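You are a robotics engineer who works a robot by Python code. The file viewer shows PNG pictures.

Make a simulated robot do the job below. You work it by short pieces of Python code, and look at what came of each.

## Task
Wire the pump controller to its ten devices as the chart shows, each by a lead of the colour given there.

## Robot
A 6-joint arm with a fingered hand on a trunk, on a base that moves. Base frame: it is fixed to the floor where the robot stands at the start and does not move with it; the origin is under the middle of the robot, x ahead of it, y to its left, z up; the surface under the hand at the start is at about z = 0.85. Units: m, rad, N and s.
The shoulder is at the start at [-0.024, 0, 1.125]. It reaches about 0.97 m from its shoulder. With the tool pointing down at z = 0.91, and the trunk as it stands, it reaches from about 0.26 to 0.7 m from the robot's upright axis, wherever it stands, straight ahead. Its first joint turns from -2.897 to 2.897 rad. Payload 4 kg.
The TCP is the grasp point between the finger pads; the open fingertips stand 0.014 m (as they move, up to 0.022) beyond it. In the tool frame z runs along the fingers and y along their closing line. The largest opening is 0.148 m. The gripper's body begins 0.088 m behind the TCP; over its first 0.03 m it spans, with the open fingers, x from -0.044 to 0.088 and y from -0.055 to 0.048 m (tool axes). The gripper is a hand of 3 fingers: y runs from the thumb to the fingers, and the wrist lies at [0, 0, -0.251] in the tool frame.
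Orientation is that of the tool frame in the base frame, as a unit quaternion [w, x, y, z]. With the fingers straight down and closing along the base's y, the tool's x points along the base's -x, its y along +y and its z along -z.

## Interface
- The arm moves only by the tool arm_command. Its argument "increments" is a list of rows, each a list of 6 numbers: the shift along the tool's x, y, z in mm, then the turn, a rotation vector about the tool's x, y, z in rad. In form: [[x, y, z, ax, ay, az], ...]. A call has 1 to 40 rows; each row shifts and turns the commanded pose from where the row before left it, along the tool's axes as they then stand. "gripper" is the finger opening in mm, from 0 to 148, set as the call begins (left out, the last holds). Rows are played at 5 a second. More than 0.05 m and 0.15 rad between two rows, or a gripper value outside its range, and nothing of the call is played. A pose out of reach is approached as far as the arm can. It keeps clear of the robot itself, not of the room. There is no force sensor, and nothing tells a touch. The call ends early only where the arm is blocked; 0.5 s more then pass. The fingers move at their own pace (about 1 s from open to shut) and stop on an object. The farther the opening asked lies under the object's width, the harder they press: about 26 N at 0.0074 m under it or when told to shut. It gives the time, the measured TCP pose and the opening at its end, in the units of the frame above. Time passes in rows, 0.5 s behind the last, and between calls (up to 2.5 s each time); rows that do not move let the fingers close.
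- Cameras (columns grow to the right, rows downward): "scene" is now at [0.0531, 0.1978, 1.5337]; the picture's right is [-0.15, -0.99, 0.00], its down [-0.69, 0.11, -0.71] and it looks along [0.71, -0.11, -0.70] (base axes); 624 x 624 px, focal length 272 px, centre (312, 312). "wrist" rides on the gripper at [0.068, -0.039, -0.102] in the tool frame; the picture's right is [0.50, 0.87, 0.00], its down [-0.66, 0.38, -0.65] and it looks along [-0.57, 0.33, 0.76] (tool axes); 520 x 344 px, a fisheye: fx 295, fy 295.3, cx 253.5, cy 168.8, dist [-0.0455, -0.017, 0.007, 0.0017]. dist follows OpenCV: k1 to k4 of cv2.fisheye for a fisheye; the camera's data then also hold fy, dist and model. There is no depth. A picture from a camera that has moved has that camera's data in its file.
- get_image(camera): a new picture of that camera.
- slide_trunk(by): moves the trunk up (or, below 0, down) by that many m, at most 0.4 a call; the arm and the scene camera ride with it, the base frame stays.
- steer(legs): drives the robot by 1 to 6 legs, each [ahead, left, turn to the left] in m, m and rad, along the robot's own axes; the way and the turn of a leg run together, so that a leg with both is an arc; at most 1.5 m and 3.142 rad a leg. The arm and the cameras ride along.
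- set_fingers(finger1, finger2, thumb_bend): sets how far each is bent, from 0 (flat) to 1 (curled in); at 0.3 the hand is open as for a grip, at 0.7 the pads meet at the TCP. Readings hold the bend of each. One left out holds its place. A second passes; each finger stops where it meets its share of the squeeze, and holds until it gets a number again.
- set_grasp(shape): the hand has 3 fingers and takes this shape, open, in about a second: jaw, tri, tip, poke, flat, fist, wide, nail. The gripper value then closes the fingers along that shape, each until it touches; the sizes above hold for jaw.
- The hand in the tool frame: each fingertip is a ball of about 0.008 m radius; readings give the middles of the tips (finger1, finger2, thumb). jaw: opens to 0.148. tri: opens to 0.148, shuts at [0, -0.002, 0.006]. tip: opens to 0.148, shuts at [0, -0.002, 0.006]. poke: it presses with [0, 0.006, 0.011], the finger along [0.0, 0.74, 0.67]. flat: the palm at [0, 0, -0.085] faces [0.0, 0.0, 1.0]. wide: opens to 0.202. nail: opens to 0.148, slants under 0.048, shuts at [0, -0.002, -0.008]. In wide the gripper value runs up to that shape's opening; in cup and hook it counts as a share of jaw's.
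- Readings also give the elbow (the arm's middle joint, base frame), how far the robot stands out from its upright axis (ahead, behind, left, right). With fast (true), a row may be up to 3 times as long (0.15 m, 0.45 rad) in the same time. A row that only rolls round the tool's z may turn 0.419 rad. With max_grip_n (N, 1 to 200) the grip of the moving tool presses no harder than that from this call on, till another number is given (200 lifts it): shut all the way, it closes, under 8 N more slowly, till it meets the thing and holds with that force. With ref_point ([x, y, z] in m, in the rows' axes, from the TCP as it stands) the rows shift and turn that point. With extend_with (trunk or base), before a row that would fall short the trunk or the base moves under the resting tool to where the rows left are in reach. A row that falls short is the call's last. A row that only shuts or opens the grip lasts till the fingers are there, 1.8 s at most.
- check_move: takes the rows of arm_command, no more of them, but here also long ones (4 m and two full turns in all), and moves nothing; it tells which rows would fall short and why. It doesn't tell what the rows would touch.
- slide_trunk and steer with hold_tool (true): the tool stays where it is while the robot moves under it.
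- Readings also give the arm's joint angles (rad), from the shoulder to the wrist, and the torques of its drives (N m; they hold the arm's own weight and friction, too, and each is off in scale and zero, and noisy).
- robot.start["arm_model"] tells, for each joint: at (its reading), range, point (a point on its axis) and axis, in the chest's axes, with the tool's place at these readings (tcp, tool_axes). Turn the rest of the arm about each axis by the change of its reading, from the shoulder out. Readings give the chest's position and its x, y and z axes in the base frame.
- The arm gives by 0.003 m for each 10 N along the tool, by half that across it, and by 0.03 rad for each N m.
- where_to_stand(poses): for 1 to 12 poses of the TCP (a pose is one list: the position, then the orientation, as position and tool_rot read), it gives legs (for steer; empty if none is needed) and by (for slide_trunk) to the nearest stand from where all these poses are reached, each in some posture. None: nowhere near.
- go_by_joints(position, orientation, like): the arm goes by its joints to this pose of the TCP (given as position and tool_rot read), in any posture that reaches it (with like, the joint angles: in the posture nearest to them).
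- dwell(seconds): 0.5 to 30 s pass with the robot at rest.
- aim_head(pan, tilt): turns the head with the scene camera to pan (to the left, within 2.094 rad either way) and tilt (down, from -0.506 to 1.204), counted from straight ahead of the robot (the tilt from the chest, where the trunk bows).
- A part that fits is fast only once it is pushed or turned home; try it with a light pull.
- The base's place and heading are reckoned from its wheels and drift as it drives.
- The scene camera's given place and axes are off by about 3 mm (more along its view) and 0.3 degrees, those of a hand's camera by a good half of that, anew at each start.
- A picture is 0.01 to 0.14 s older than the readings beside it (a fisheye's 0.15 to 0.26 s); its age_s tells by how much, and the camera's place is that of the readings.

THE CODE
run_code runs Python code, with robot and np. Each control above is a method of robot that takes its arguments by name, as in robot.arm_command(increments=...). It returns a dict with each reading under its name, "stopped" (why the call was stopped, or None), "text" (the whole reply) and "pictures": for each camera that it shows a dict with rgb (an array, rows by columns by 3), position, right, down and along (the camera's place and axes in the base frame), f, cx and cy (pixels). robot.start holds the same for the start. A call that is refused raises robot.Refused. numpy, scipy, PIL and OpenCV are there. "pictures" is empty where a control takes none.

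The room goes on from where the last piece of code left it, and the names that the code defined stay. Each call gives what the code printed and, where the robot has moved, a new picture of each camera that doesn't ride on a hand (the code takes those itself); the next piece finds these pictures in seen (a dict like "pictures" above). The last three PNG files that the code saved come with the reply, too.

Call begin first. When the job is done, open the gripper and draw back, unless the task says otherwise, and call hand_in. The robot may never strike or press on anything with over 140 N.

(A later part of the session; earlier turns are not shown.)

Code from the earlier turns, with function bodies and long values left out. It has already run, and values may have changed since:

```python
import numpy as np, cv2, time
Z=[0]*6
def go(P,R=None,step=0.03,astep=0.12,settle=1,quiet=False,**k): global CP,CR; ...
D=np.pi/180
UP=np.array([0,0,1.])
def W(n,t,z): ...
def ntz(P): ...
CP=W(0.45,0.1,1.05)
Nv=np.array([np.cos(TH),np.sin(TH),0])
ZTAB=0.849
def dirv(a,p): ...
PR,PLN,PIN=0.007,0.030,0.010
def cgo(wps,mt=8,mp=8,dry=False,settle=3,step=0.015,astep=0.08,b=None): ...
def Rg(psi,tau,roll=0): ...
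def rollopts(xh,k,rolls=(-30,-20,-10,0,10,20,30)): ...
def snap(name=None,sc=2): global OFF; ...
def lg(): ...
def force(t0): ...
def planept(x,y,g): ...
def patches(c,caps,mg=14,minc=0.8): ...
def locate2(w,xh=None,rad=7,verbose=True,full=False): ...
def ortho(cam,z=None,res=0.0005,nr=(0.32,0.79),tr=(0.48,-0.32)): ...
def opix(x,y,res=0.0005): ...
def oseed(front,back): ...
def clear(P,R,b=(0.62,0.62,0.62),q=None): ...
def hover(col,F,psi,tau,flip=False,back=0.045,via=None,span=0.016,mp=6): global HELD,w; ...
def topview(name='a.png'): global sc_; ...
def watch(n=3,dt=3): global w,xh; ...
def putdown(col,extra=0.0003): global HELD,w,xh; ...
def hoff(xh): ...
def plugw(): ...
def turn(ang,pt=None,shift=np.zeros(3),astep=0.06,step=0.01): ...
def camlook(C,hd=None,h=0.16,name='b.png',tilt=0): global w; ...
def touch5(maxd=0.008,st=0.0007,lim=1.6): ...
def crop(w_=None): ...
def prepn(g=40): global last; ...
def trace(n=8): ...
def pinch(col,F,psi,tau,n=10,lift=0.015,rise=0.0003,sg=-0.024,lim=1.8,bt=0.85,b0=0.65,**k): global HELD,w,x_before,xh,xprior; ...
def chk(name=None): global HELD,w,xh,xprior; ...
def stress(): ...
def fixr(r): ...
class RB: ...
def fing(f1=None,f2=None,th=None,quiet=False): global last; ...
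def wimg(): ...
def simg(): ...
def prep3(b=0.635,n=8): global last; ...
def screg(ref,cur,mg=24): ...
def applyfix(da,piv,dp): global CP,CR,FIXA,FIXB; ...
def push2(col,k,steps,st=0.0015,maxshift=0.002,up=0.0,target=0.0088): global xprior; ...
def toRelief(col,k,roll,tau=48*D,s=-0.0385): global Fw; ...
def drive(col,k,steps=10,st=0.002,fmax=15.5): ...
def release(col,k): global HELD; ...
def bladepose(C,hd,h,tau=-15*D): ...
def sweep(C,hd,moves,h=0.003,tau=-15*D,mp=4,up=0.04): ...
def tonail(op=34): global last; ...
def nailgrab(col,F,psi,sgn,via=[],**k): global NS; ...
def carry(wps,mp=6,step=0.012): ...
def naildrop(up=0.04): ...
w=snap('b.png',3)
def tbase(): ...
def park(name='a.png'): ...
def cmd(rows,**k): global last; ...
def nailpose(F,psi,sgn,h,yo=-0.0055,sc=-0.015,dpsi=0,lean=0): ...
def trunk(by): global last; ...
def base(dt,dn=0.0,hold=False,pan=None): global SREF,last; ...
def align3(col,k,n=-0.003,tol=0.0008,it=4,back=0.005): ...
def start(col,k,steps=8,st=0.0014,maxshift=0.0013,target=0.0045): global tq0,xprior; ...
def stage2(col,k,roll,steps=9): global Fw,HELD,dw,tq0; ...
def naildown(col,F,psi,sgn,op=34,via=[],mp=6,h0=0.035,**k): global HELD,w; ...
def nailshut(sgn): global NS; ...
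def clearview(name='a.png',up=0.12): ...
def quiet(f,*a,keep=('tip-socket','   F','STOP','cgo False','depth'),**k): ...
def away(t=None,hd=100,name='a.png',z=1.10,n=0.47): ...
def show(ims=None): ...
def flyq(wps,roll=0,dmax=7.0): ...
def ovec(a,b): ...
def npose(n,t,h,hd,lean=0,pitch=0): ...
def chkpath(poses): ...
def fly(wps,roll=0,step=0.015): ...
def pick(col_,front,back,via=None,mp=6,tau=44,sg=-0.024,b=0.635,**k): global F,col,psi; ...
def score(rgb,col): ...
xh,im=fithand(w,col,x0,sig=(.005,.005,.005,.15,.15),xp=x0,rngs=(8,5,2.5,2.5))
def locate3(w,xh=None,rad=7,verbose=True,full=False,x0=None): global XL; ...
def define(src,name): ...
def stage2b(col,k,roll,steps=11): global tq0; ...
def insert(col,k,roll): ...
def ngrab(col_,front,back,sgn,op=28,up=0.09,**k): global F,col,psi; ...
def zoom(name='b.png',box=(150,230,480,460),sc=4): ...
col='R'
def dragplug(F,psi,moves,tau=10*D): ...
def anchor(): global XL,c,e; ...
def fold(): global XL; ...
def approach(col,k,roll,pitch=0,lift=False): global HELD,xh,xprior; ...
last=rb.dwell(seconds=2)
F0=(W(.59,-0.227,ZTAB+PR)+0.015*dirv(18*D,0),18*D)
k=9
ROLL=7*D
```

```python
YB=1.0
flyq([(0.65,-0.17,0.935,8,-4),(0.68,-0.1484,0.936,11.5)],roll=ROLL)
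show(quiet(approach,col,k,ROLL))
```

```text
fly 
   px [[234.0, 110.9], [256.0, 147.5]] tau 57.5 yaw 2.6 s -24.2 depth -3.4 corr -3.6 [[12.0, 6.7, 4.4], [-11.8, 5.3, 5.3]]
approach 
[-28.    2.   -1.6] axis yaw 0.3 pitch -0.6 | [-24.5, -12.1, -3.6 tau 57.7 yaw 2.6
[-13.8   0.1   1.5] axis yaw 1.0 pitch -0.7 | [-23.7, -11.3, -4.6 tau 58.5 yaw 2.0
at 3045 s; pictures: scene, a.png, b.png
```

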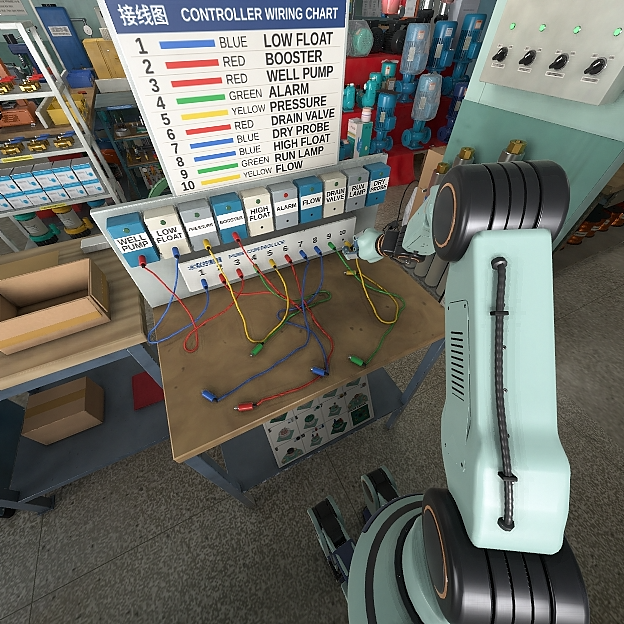

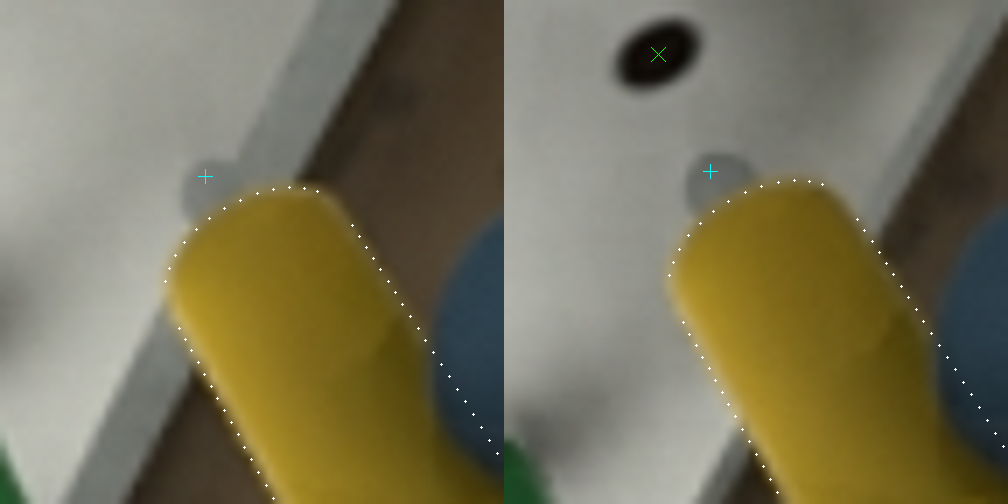

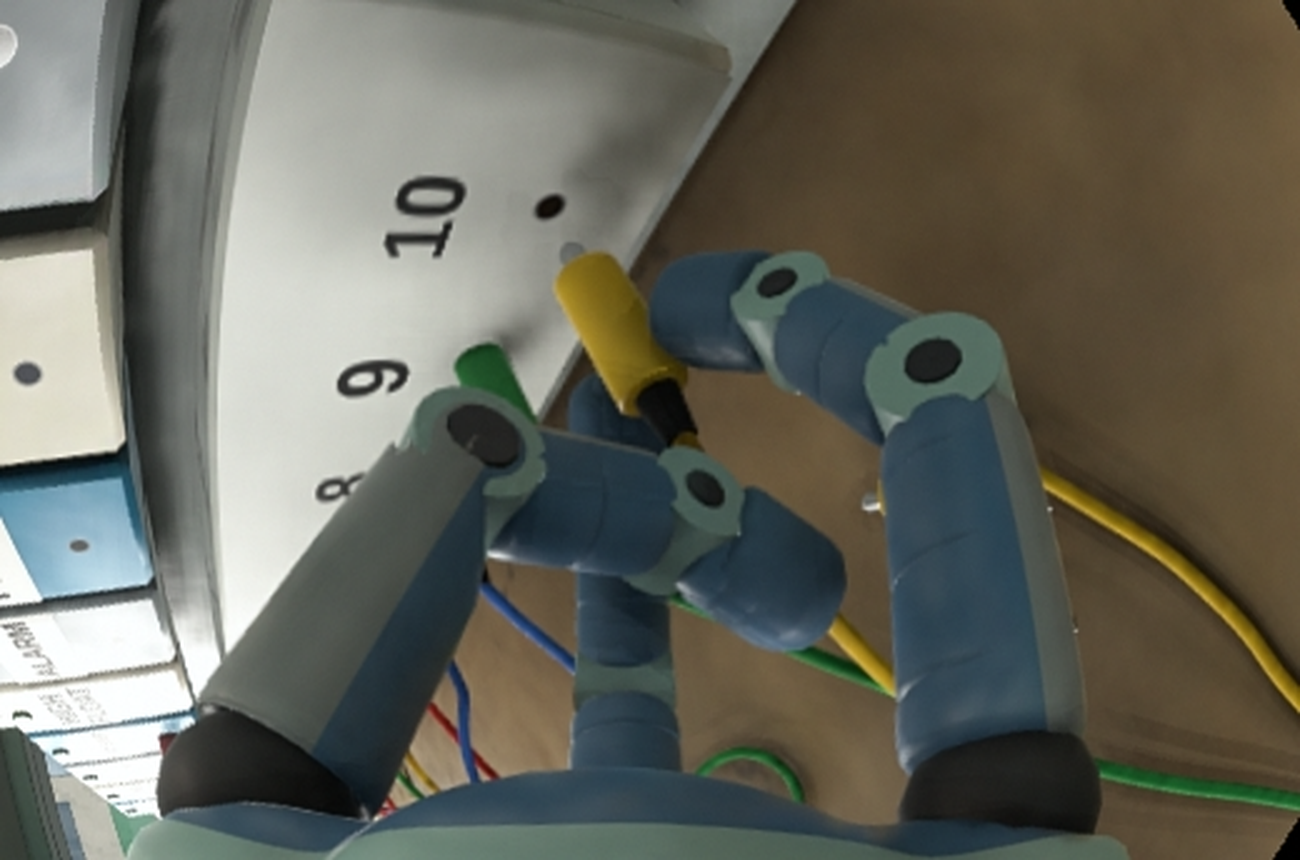

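```python
insert(col,k,ROLL)
away(0.16,hd=110,name='c.png')
```

```text
align3 
[-2.1  0.5 -0.9] axis yaw -0.2 pitch 0.1 | [-24.7, -12.5, -3.3 tau 57.5 yaw 2.9
[-2.8  0.2  0.2] axis yaw -0.2 pitch 0.2 | [-24.8, -12.6, -3.2 tau 57.3 yaw 3.1
start 
[-1.1  0.3  0.1] axis yaw -0.3 pitch 0.4 | [-24.8, -12.6, -3.2 tau 57.3 yaw 3.2   F [ 0.1  0.  -0.2] s -24.7
[ 1.3  0.7 -0.5] axis yaw -1.0 pitch 0.4 | [-25.0, -13.3, -2.2 tau 57.1 yaw 3.9   F [ 1.2  0.  -0.2] s -25.1
[ 1.2  0.4 -0.1] axis yaw -0.9 pitch -0.1 | [-24.2, -12.6, -2.9 tau 57.7 yaw 4.0   F [ 1.8  0.1 -0. ] s -24.2
[1.2 0.2 0.1] axis yaw -0.3 pitch -1.1 | [-23.7, -12.2, -3.3 tau 58.7 yaw 3.4   F [ 3.7 -0.1 -0.6] s -23.6
[ 2.8  0.6 -0.3] axis yaw -1.3 pitch 1.5 | [-24.9, -12.7, -1.7 tau 56.0 yaw 4.1   F [ 4.4 -0.1  0. ] s -24.5
[ 2.9  0.4 -0.1] axis yaw -1.0 pitch 1.3 | [-24.5, -12.4, -1.8 tau 56.2 yaw 3.8   F [ 5.  -0.1 -0. ] s -24.4
[ 4.2  0.7 -0.4] axis yaw -0.9 pitch 2.5 | [-24.7, -13.1, -0.6 tau 55.0 yaw 3.7   F [ 5.6 -0.3  0.2] s -24.5
stage2 
[ 2.7 -0.   0.5] axis yaw 0.7 pitch 1.9 | [-28.6, -20.1, -7.6 tau 56.0 yaw 2.0
[2.8 0.  0.5] axis yaw 0.4 pitch 2.2 | [-43.6, -20.1, -4.3 tau 46.0 yaw -0.4
[ 2.5 -0.2  0.7] axis yaw 0.5 pitch 2.0 | [-41.5, -20.4, -4.2 tau 46.2 yaw -0.6
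[2.9 0.1 0.3] axis yaw 0.2 pitch -0.2 | [-36.9, -10.3, -0.1 tau 48.2 yaw 0.1
[ 3.8  0.6 -0.3] axis yaw -0.7 pitch -0.4 | [-37.3, -9.3, 1.0 tau 48.3 yaw 1.0   F [4.2 0.  0.7]
[ 4.3  0.8 -0.4] axis yaw 3.8 pitch -1.4 | [-37.0, -9.9, 0.5 tau 49.8 yaw -3.3   F [5.6 0.2 0.2]
[4.2 0.2 0.1] axis yaw -0.1 pitch -0.4 | [-35.4, -10.1, 0.7 tau 48.3 yaw 0.3   F [ 7.4 -0.   0.7]
[4.4 0.1 0.4] axis yaw 0.3 pitch 0.9 | [-35.4, -10.0, -0.7 tau 47.1 yaw -0.1   F [ 8.9 -0.2  1.1]
[7.  0.3 0.2] axis yaw -0.2 pitch 1.0 | [-35.6, -10.1, 0.7 tau 46.9 yaw 0.4   F [ 9.8 -0.2  0.4]
[ 9.5  0.5 -0.3] axis yaw -1.8 pitch 0.7 | [-35.7, -10.6, 1.2 tau 46.9 yaw 1.9   F [8.5 0.4 1.6]
[ 9.9  0.6 -0.4] axis yaw -2.0 pitch 1.7 | [-35.5, -11.1, 2.1 tau 45.9 yaw 1.9   F [11.5  0.9  0.9]
[ 9.9  0.8 -0.4] axis yaw -1.3 pitch 1.9 | [-35.0, -10.7, 0.3 tau 45.8 yaw 1.2   F [14.7  1.1 -0.1]
[ 9.5  0.3 -0. ] axis yaw -1.2 pitch 1.6 | [-35.2, -10.0, -0.5 tau 46.0 yaw 1.1   F [16.3  1.1 -0.1]
release 
[ 9.3  0.5 -0.2] axis yaw -0.7 pitch 0.4 | [-38.0, -21.3, -5.8 tau 47.5 yaw 0.9
{0: 9.5, 1: 9.1, 11: 9.5, 3: 8.7, 2: 9.1, 10: 10.9, 4: 9.1, 13: 8.8, 12: 9.2, 7: 9.0, 5: 8.9, 6: 9.1, 8: 8.8, 9: 9.1}
cgo True 19 rows dip 0 err 0.0000 jump 0.12 table 118.7 tip panel 39.4 tip-plug9 j6 0.57..1.39 qend [0.06 0.09 0.   1.57 0.36 1.39 1.28]
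at ntz [0.4667 0.1623 1.0993] err [-3.7  1.6 -0.7] [-2.  -3.9 10.3] j [0.052, 0.075, 0.0, 1.59, 0.356, 1.381, 1.274]
at 3084 s; pictures: scene, a.png, b.png, c.png
```

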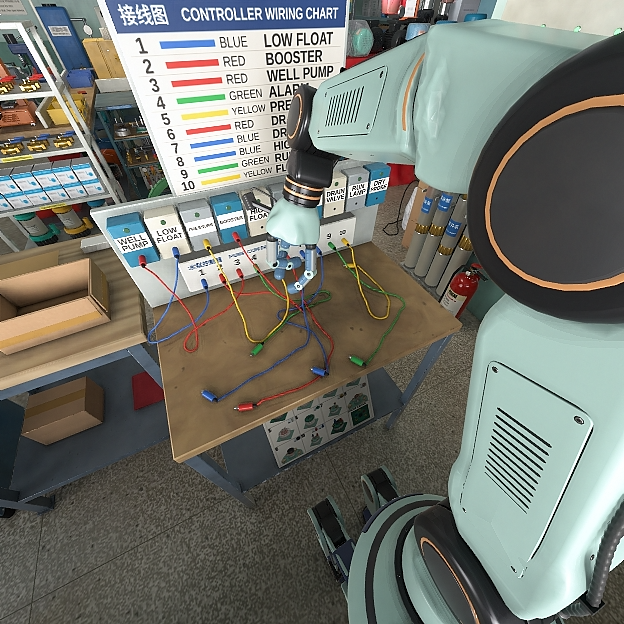

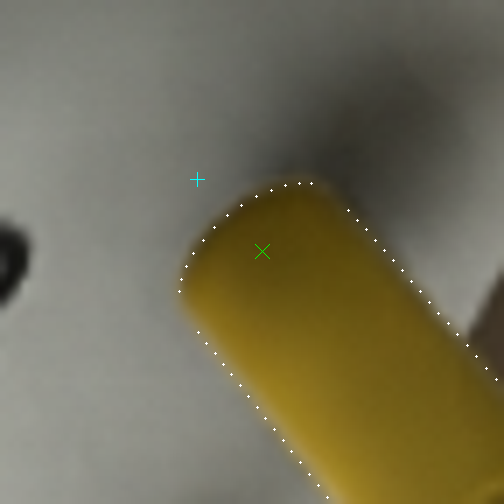

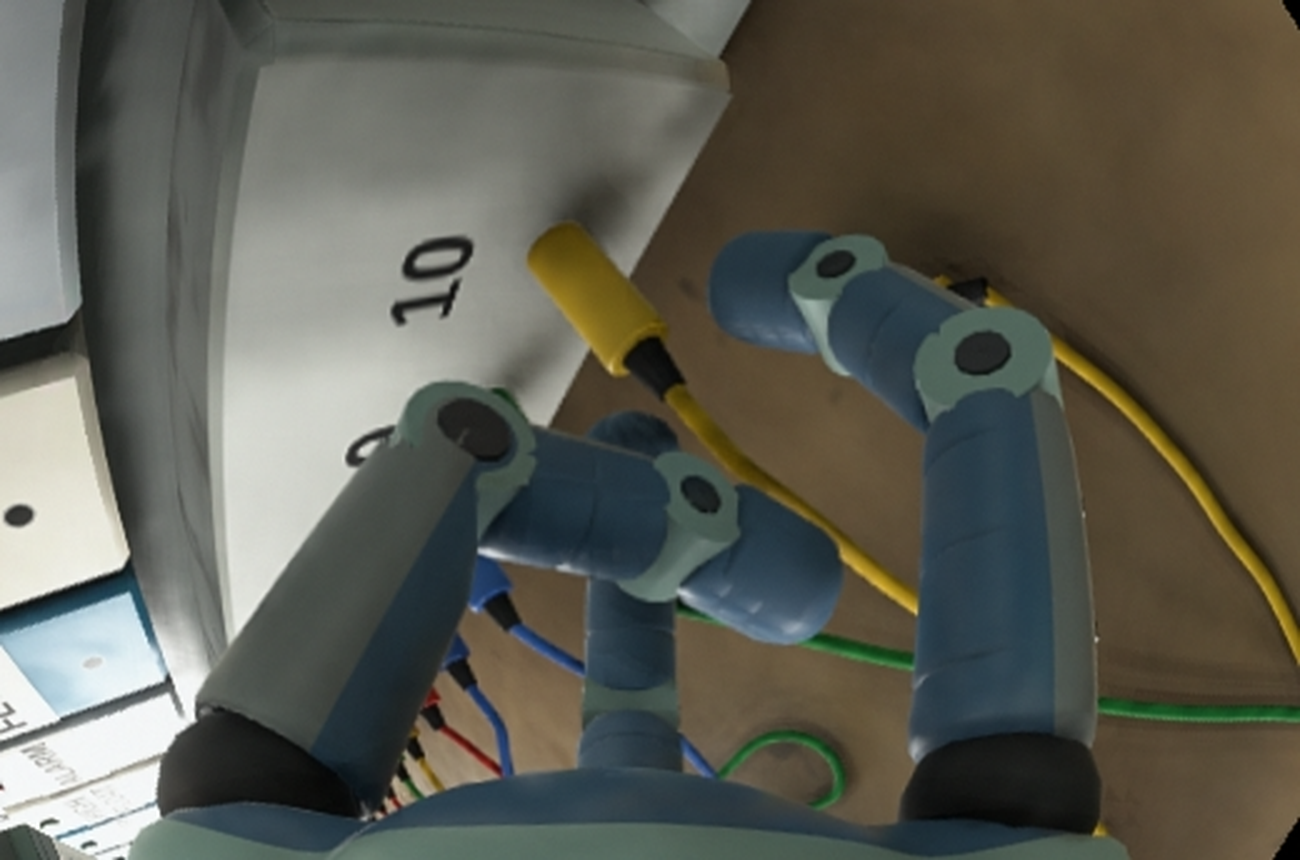

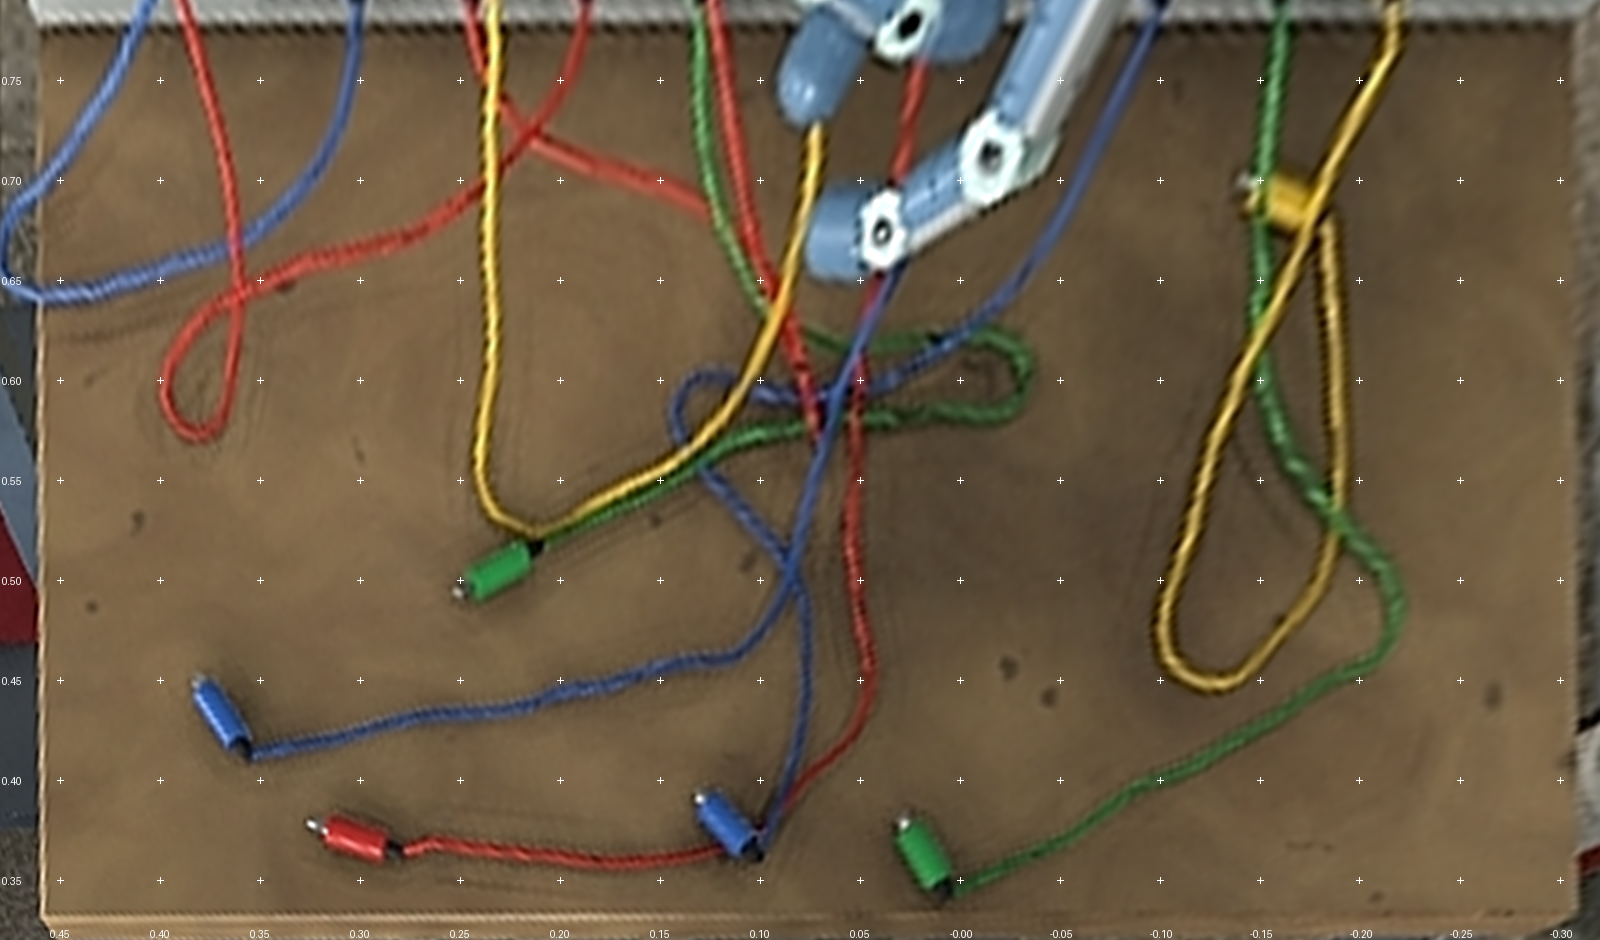

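```python
tonail(30)
cgo([(W(0.50,-0.02,1.03),Rg(101*D,0))],step=0.03,astep=0.12,settle=0,b=(0.6,0.6,0.6))
camlook(W(0.585,-0.14,ZTAB),h=0.22,name='b.png');wA=w
ortho(w).save('a.png')
```

```text
cgo True 7 rows dip 0 err 0.0000 jump 0.05 table 177.5 dip panel 137.7 cam j6 1.19..1.37 qend [0.26 0.21 0.   1.57 0.05 1.19 1.3 ]
at ntz [ 0.4978 -0.0189  1.0291] err [-2.4  0.7 -0.9] [2.  0.2 7.9] j [0.262, 0.199, 0.0, 1.583, 0.054, 1.183, 1.29]
cgo True 7 rows dip 0 err 0.0000 jump 0.09 table 113.9 dip panel 52.7 cam j6 1.19..1.27 qend [0.41 0.6  0.   1.11 0.08 1.27 1.14]
at ntz [ 0.5846 -0.1368  0.9638] err [-0.9  0.8 -2.6] [ 2.   0.2 -0.6] j [0.412, 0.597, 0.0, 1.117, 0.079, 1.264, 1.138]
at 3092 s; pictures: scene, b.png, a.png
```

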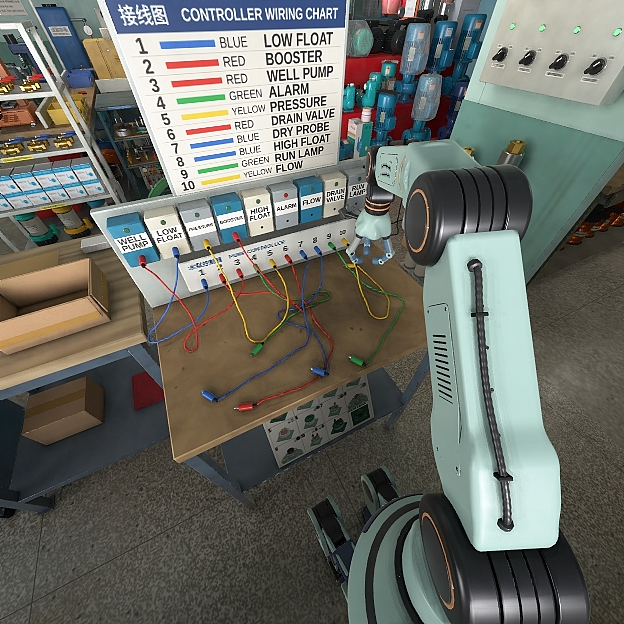

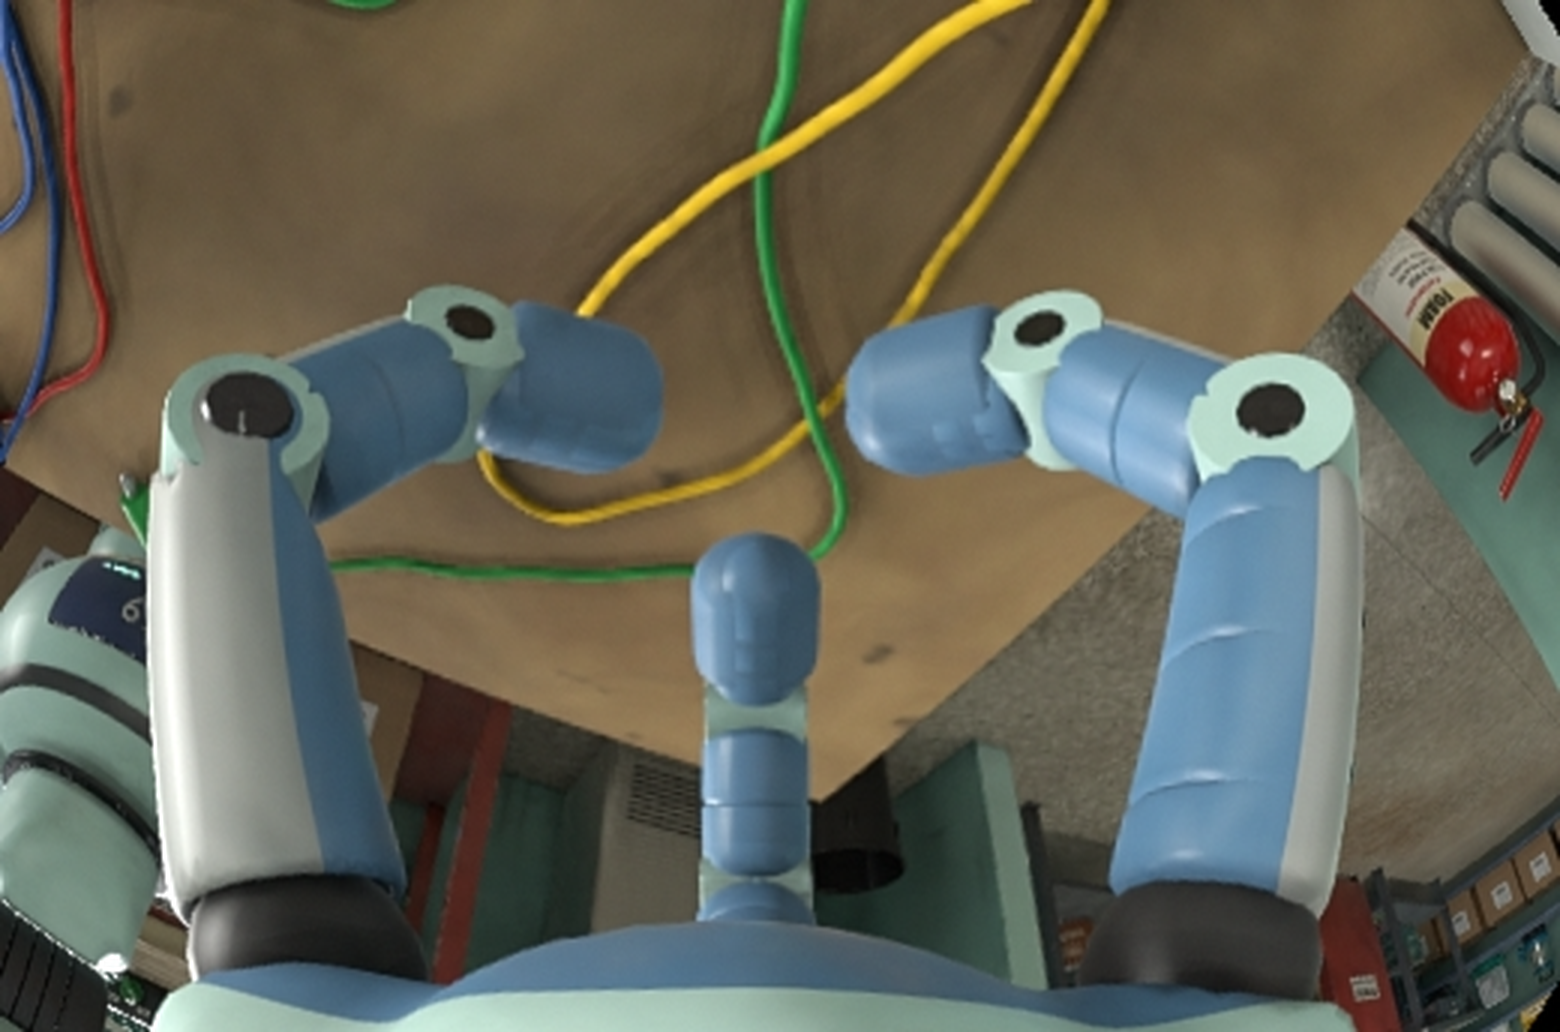

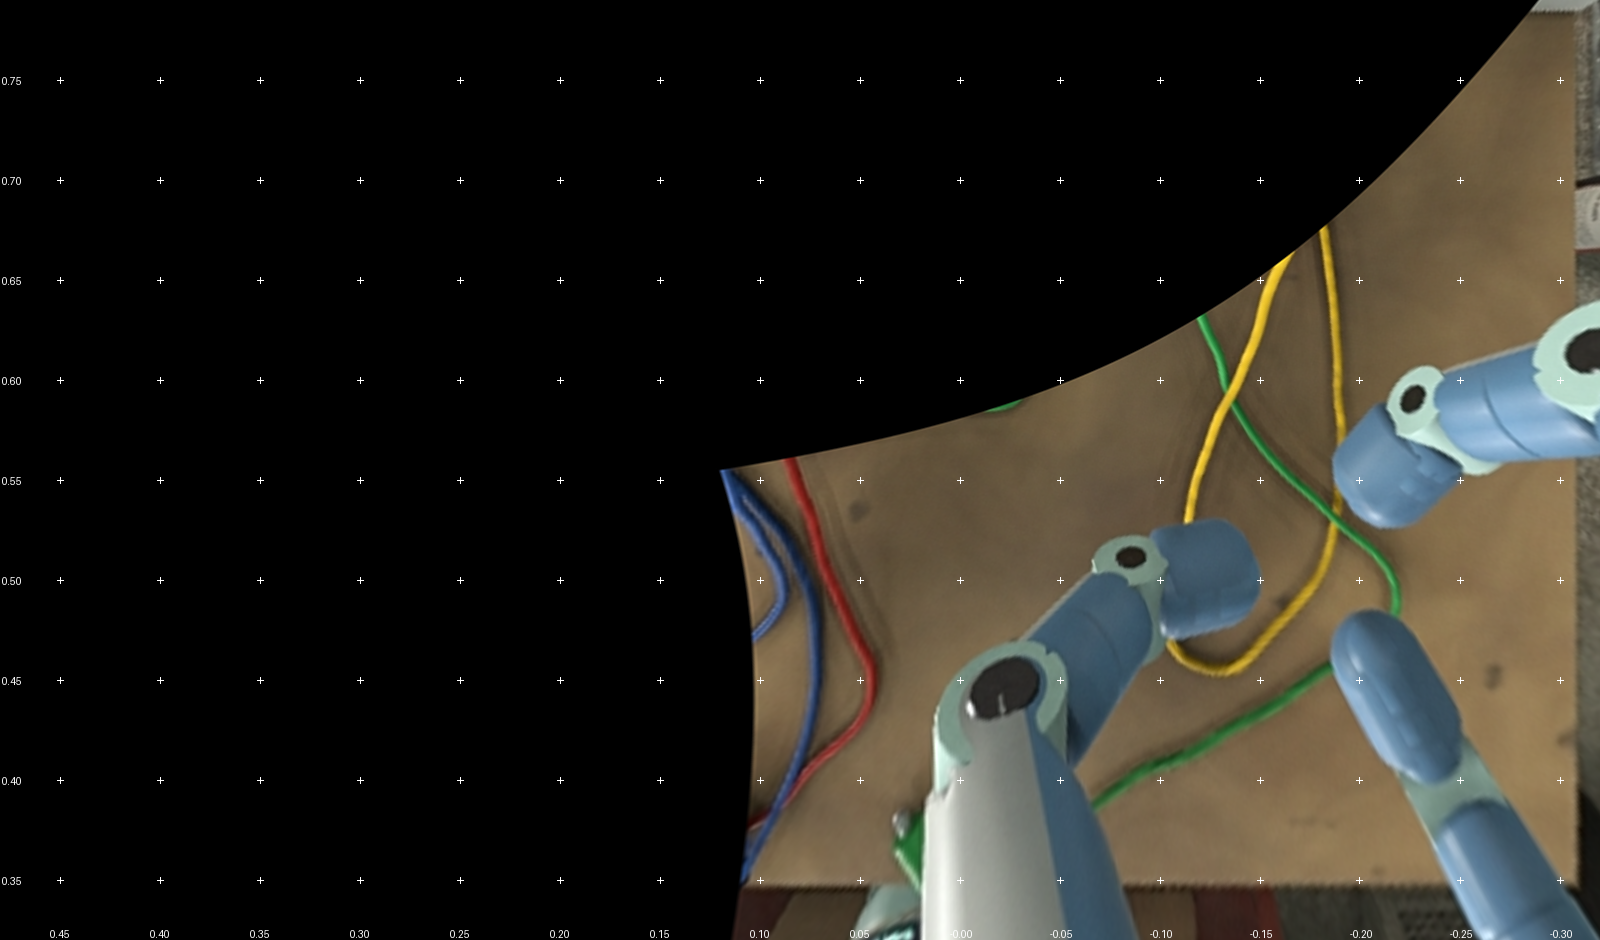

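```python
cmd([Z]*3,gripper=38,max_grip_n=20);NS=1
Fc=W(0.54,-0.115,ZTAB+PR)
cgo([nailpose(Fc,3*D,1,0.06,sc=0),nailpose(Fc,3*D,1,0.04,sc=0)],mt=-5,mp=6,settle=2,step=0.02,astep=0.1,b=(0.6,0.6,0.6));snap('a.png',3)
P,R=nailpose(Fc,3*D,1,0.006,sc=0);go(P,R,step=0.006,settle=2,quiet=True);w=snap('b.png',3);lg()
```

```text
cgo True 6 rows dip 0 err 0.0000 jump 0.09 table 37.5 dip panel 62.7 cam j6 0.98..1.20 qend [0.41 0.53 0.   1.46 0.09 0.98 1.27]
at ntz [ 0.5393 -0.1186  0.8872] err [-0.3  1.8 -2.8] [ 2.2 -3.9  5.3] j [0.403, 0.529, 0.0, 1.471, 0.089, 0.97, 1.265]
   3095.9 [0.64, 0.64, 0.53] [[23.4, 13.1, -7.4], [-24.2, 13.5, -7.7], [-0.2, -26.2, -8.6]] [0.7, -21.56, 0.28, -6.28, 0.11, -0.08, -0.01]
at 3096 s; pictures: scene, a.png, b.png
```

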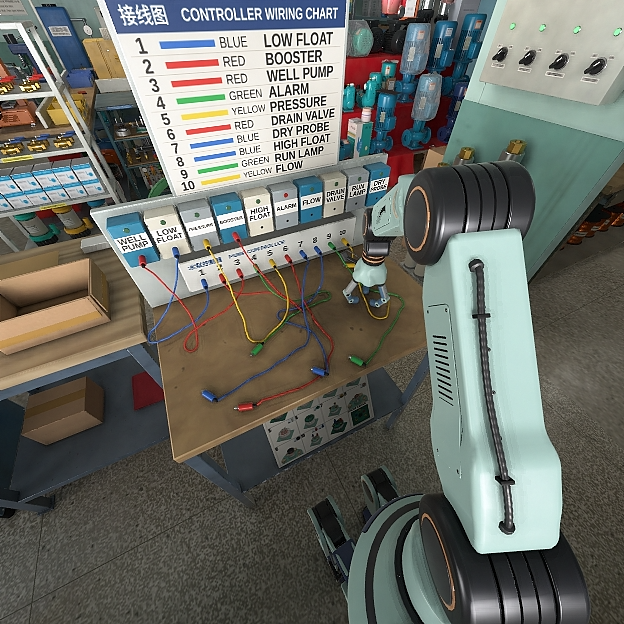

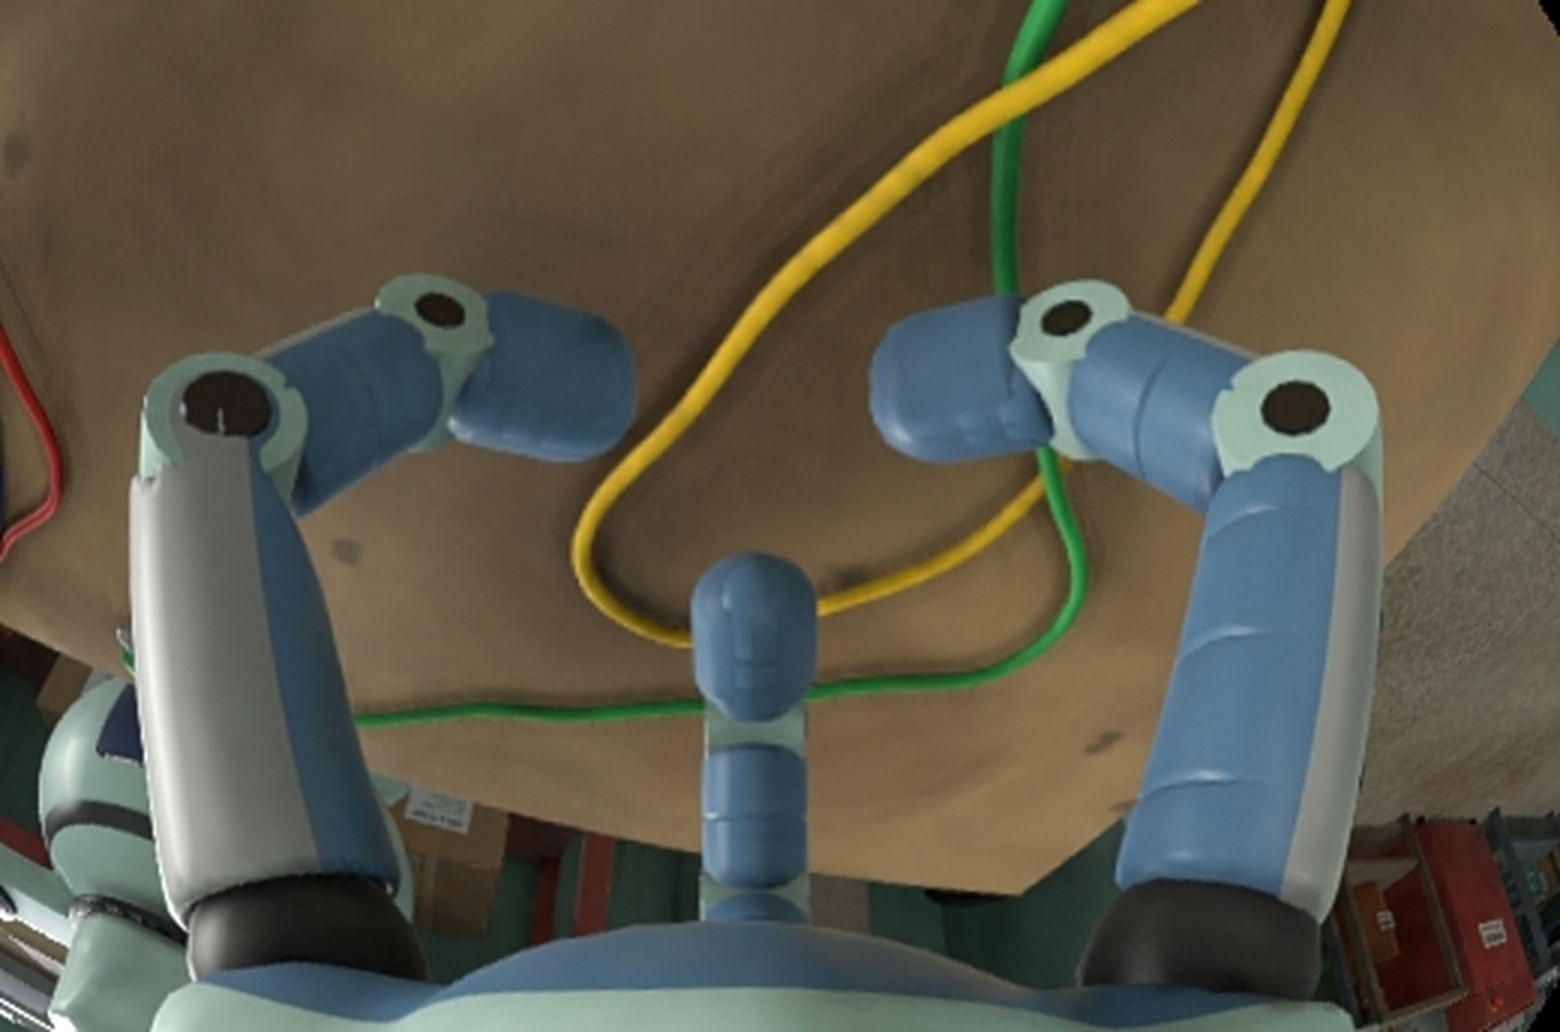

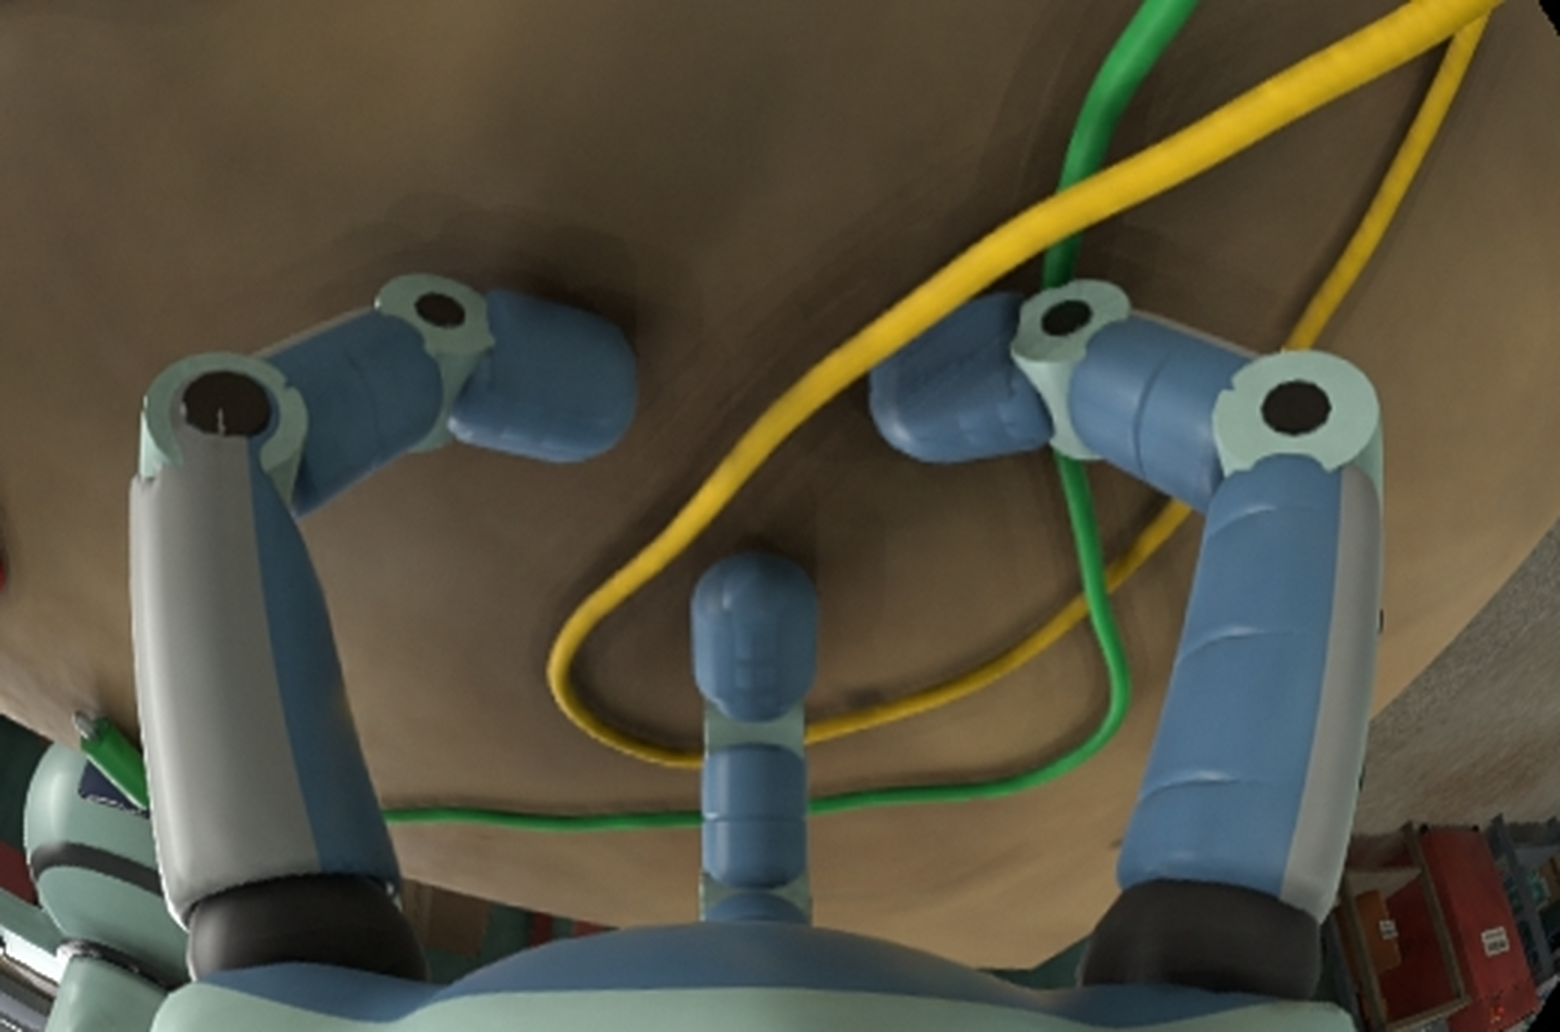

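```python
touch5();go(CP+0.0007*UP,settle=0,quiet=True)
cmd([Z]*4,gripper=18,max_grip_n=3);cmd([Z]*8,gripper=0,max_grip_n=3);lg();print(last['finger_gap']);snap('a.png',3)
go(CP+0.028*UP,step=0.005,settle=2,quiet=True);lg();print(last['finger_gap']);w=snap('b.png',3)
```

```text
touch after 4.9 mm [1.74 0.3  0.03] z 0.8496
   3103.2 [0.74, 0.73, 0.64] [[6.5, 3.9, -6.9], [-8.4, 5.1, -6.9], [0.4, -6.7, -7.0]] [0.72, -20.15, 0.04, -5.86, 0.1, -0.14, 0.02]
0.0
   3104.9 [0.74, 0.73, 0.64] [[6.5, 3.9, -6.9], [-8.4, 5.1, -6.9], [0.4, -6.7, -7.0]] [0.26, -20.74, 0.68, -6.86, 0.04, -0.02, 0.05]
0.0
at 3105 s; pictures: scene, a.png, b.png
```

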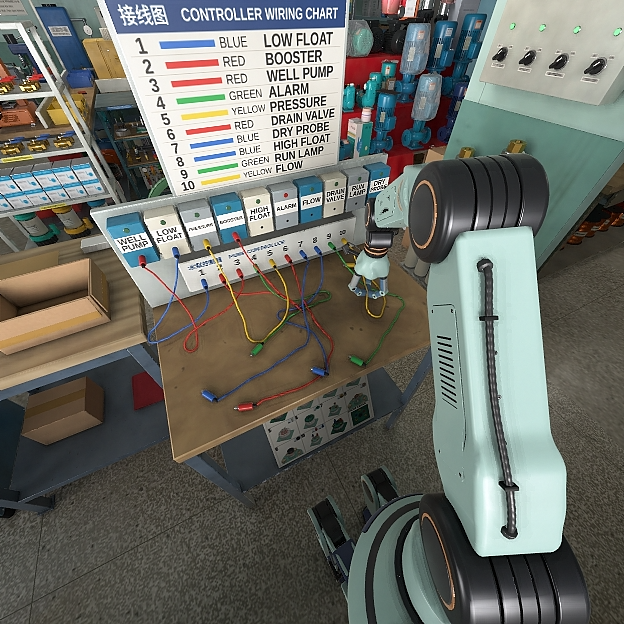

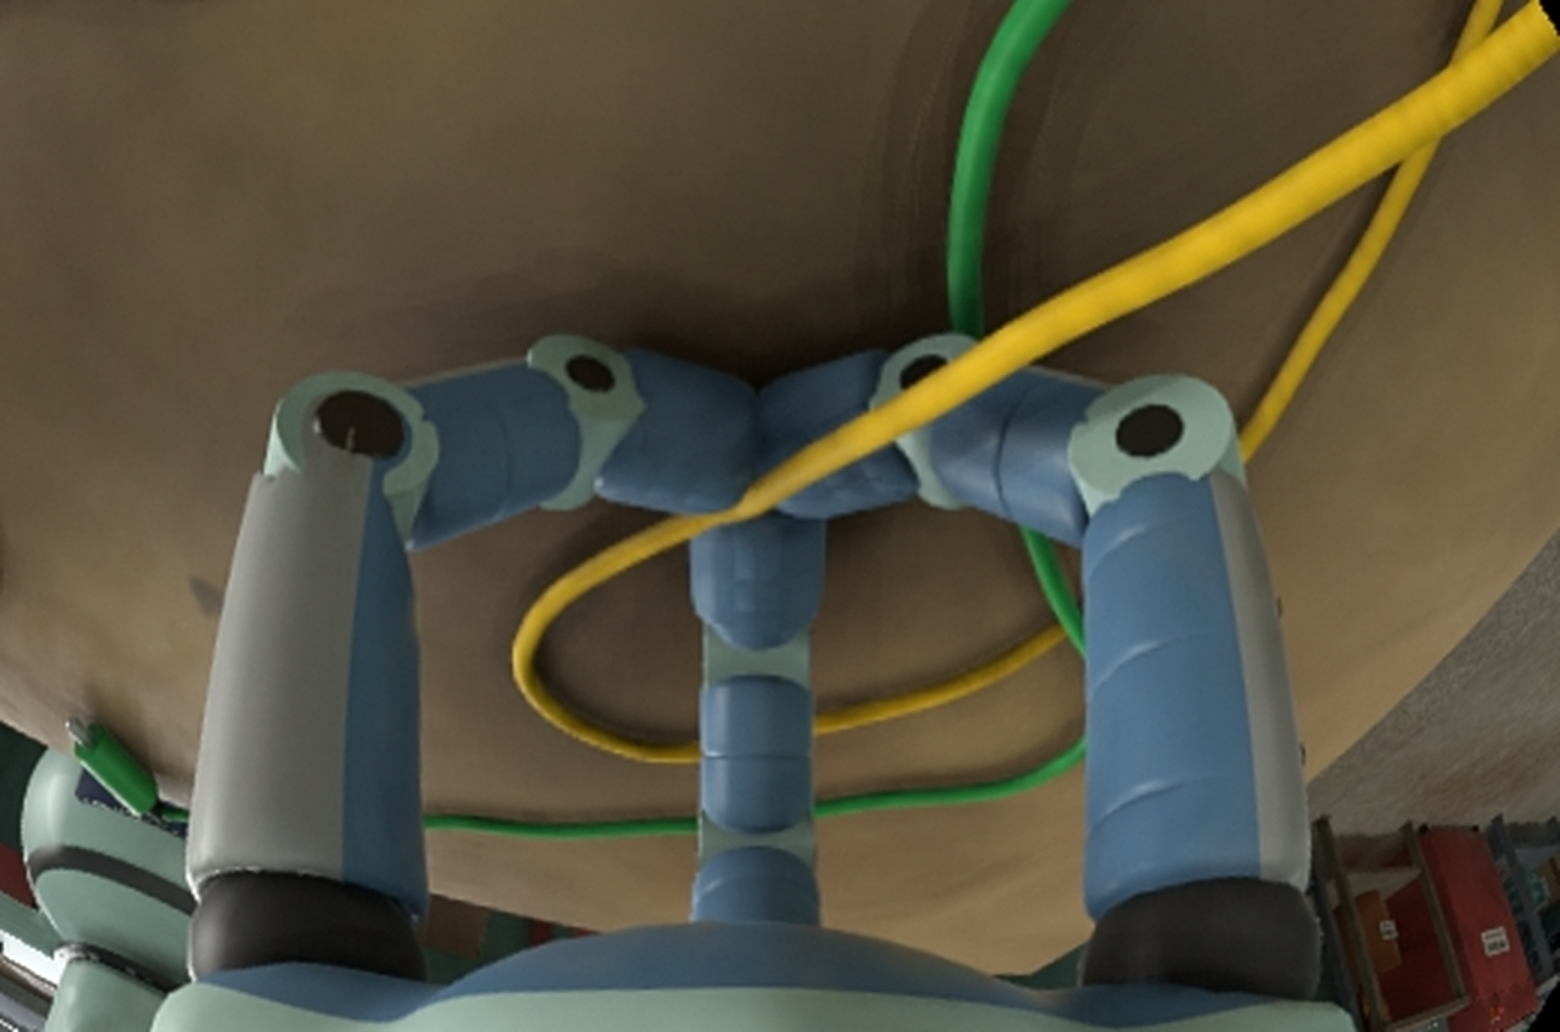

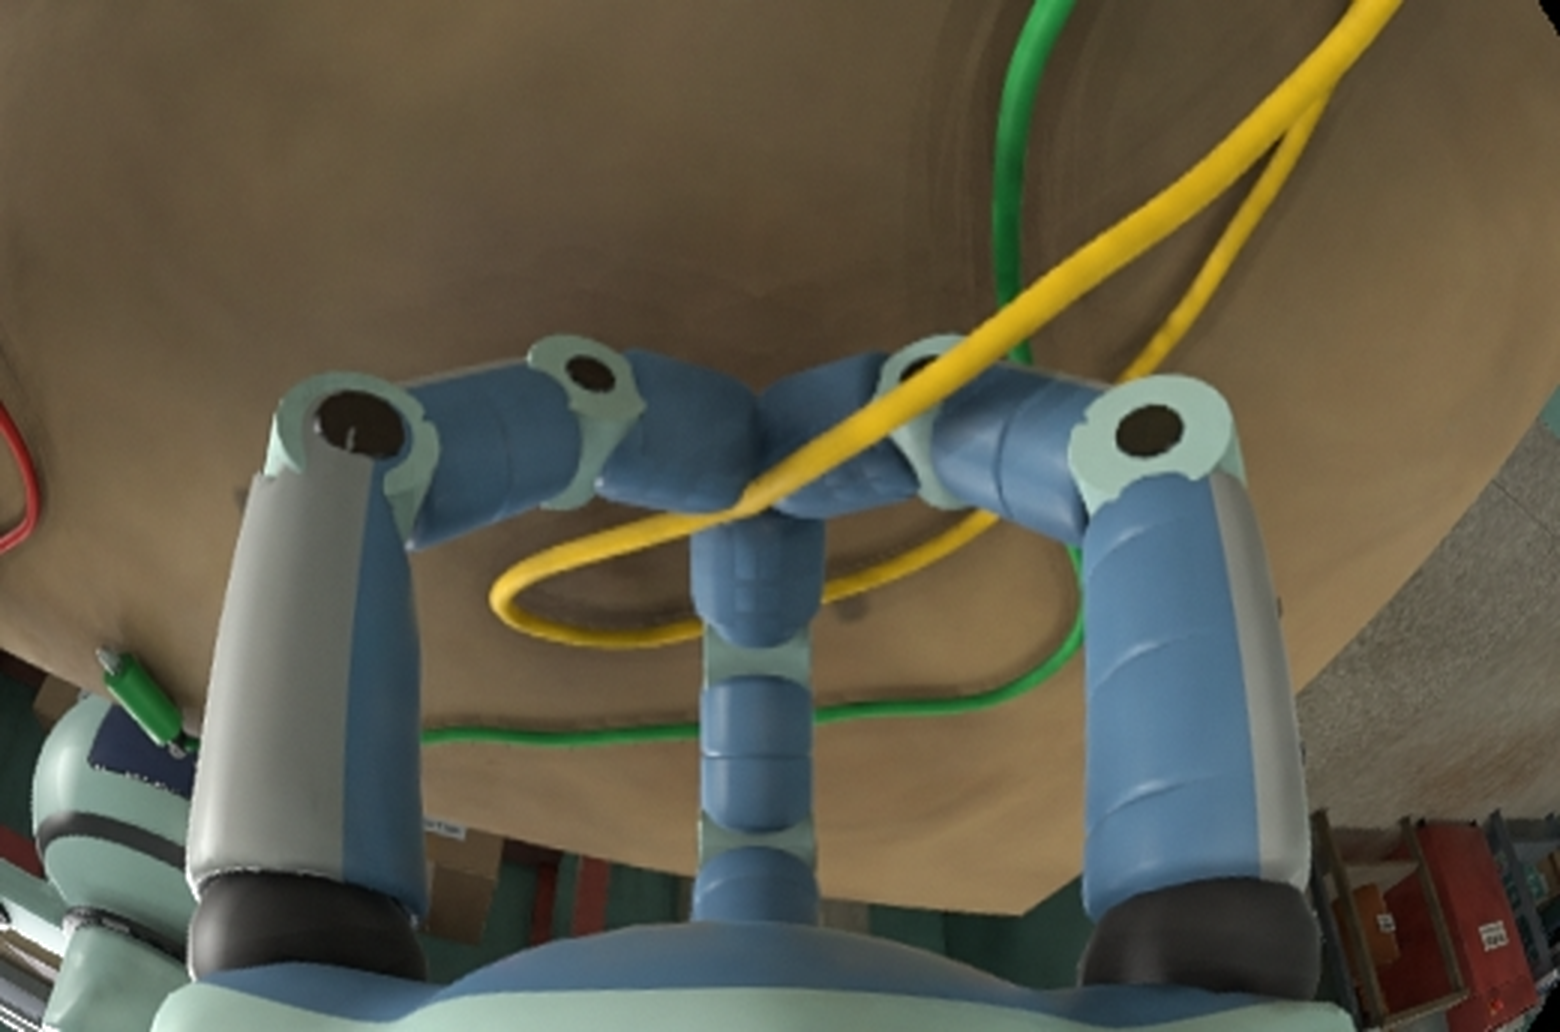

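```python
def hookpull(pts,st=0.005,fmax=2.5,every=1,R=None):
    t0=np.array(last['joint torques']);fs=[]
    for p in pts:
        T=W(*p[:3]);P0=CP.copy();n_=max(1,int(np.ceil(np.linalg.norm(T-P0)/st)))
        for i in range(1,n_+1):
            go(P0+(T-P0)*i/n_,step=0.004,settle=0,quiet=True);f=force(t0);fs.append(np.round(f,1).tolist())
            if np.linalg.norm(f)>fmax: print('STOP',fs);return False
    print(fs);return True
print(ntz(CP))
z0=CP[2]
hookpull([(0.515,-0.095,z0)],st=0.004)
w=snap('b.png',3)
```

```text
[ 0.5392 -0.1204  0.8798]
STOP [[0.1, 0.2, 0.8], [0.3, 0.1, 0.2], [-0.2, -0.1, -0.6], [-1.6, 0.2, -0.7], [-4.1, 1.2, -1.1]]
at 3108 s; pictures: scene, b.png
```

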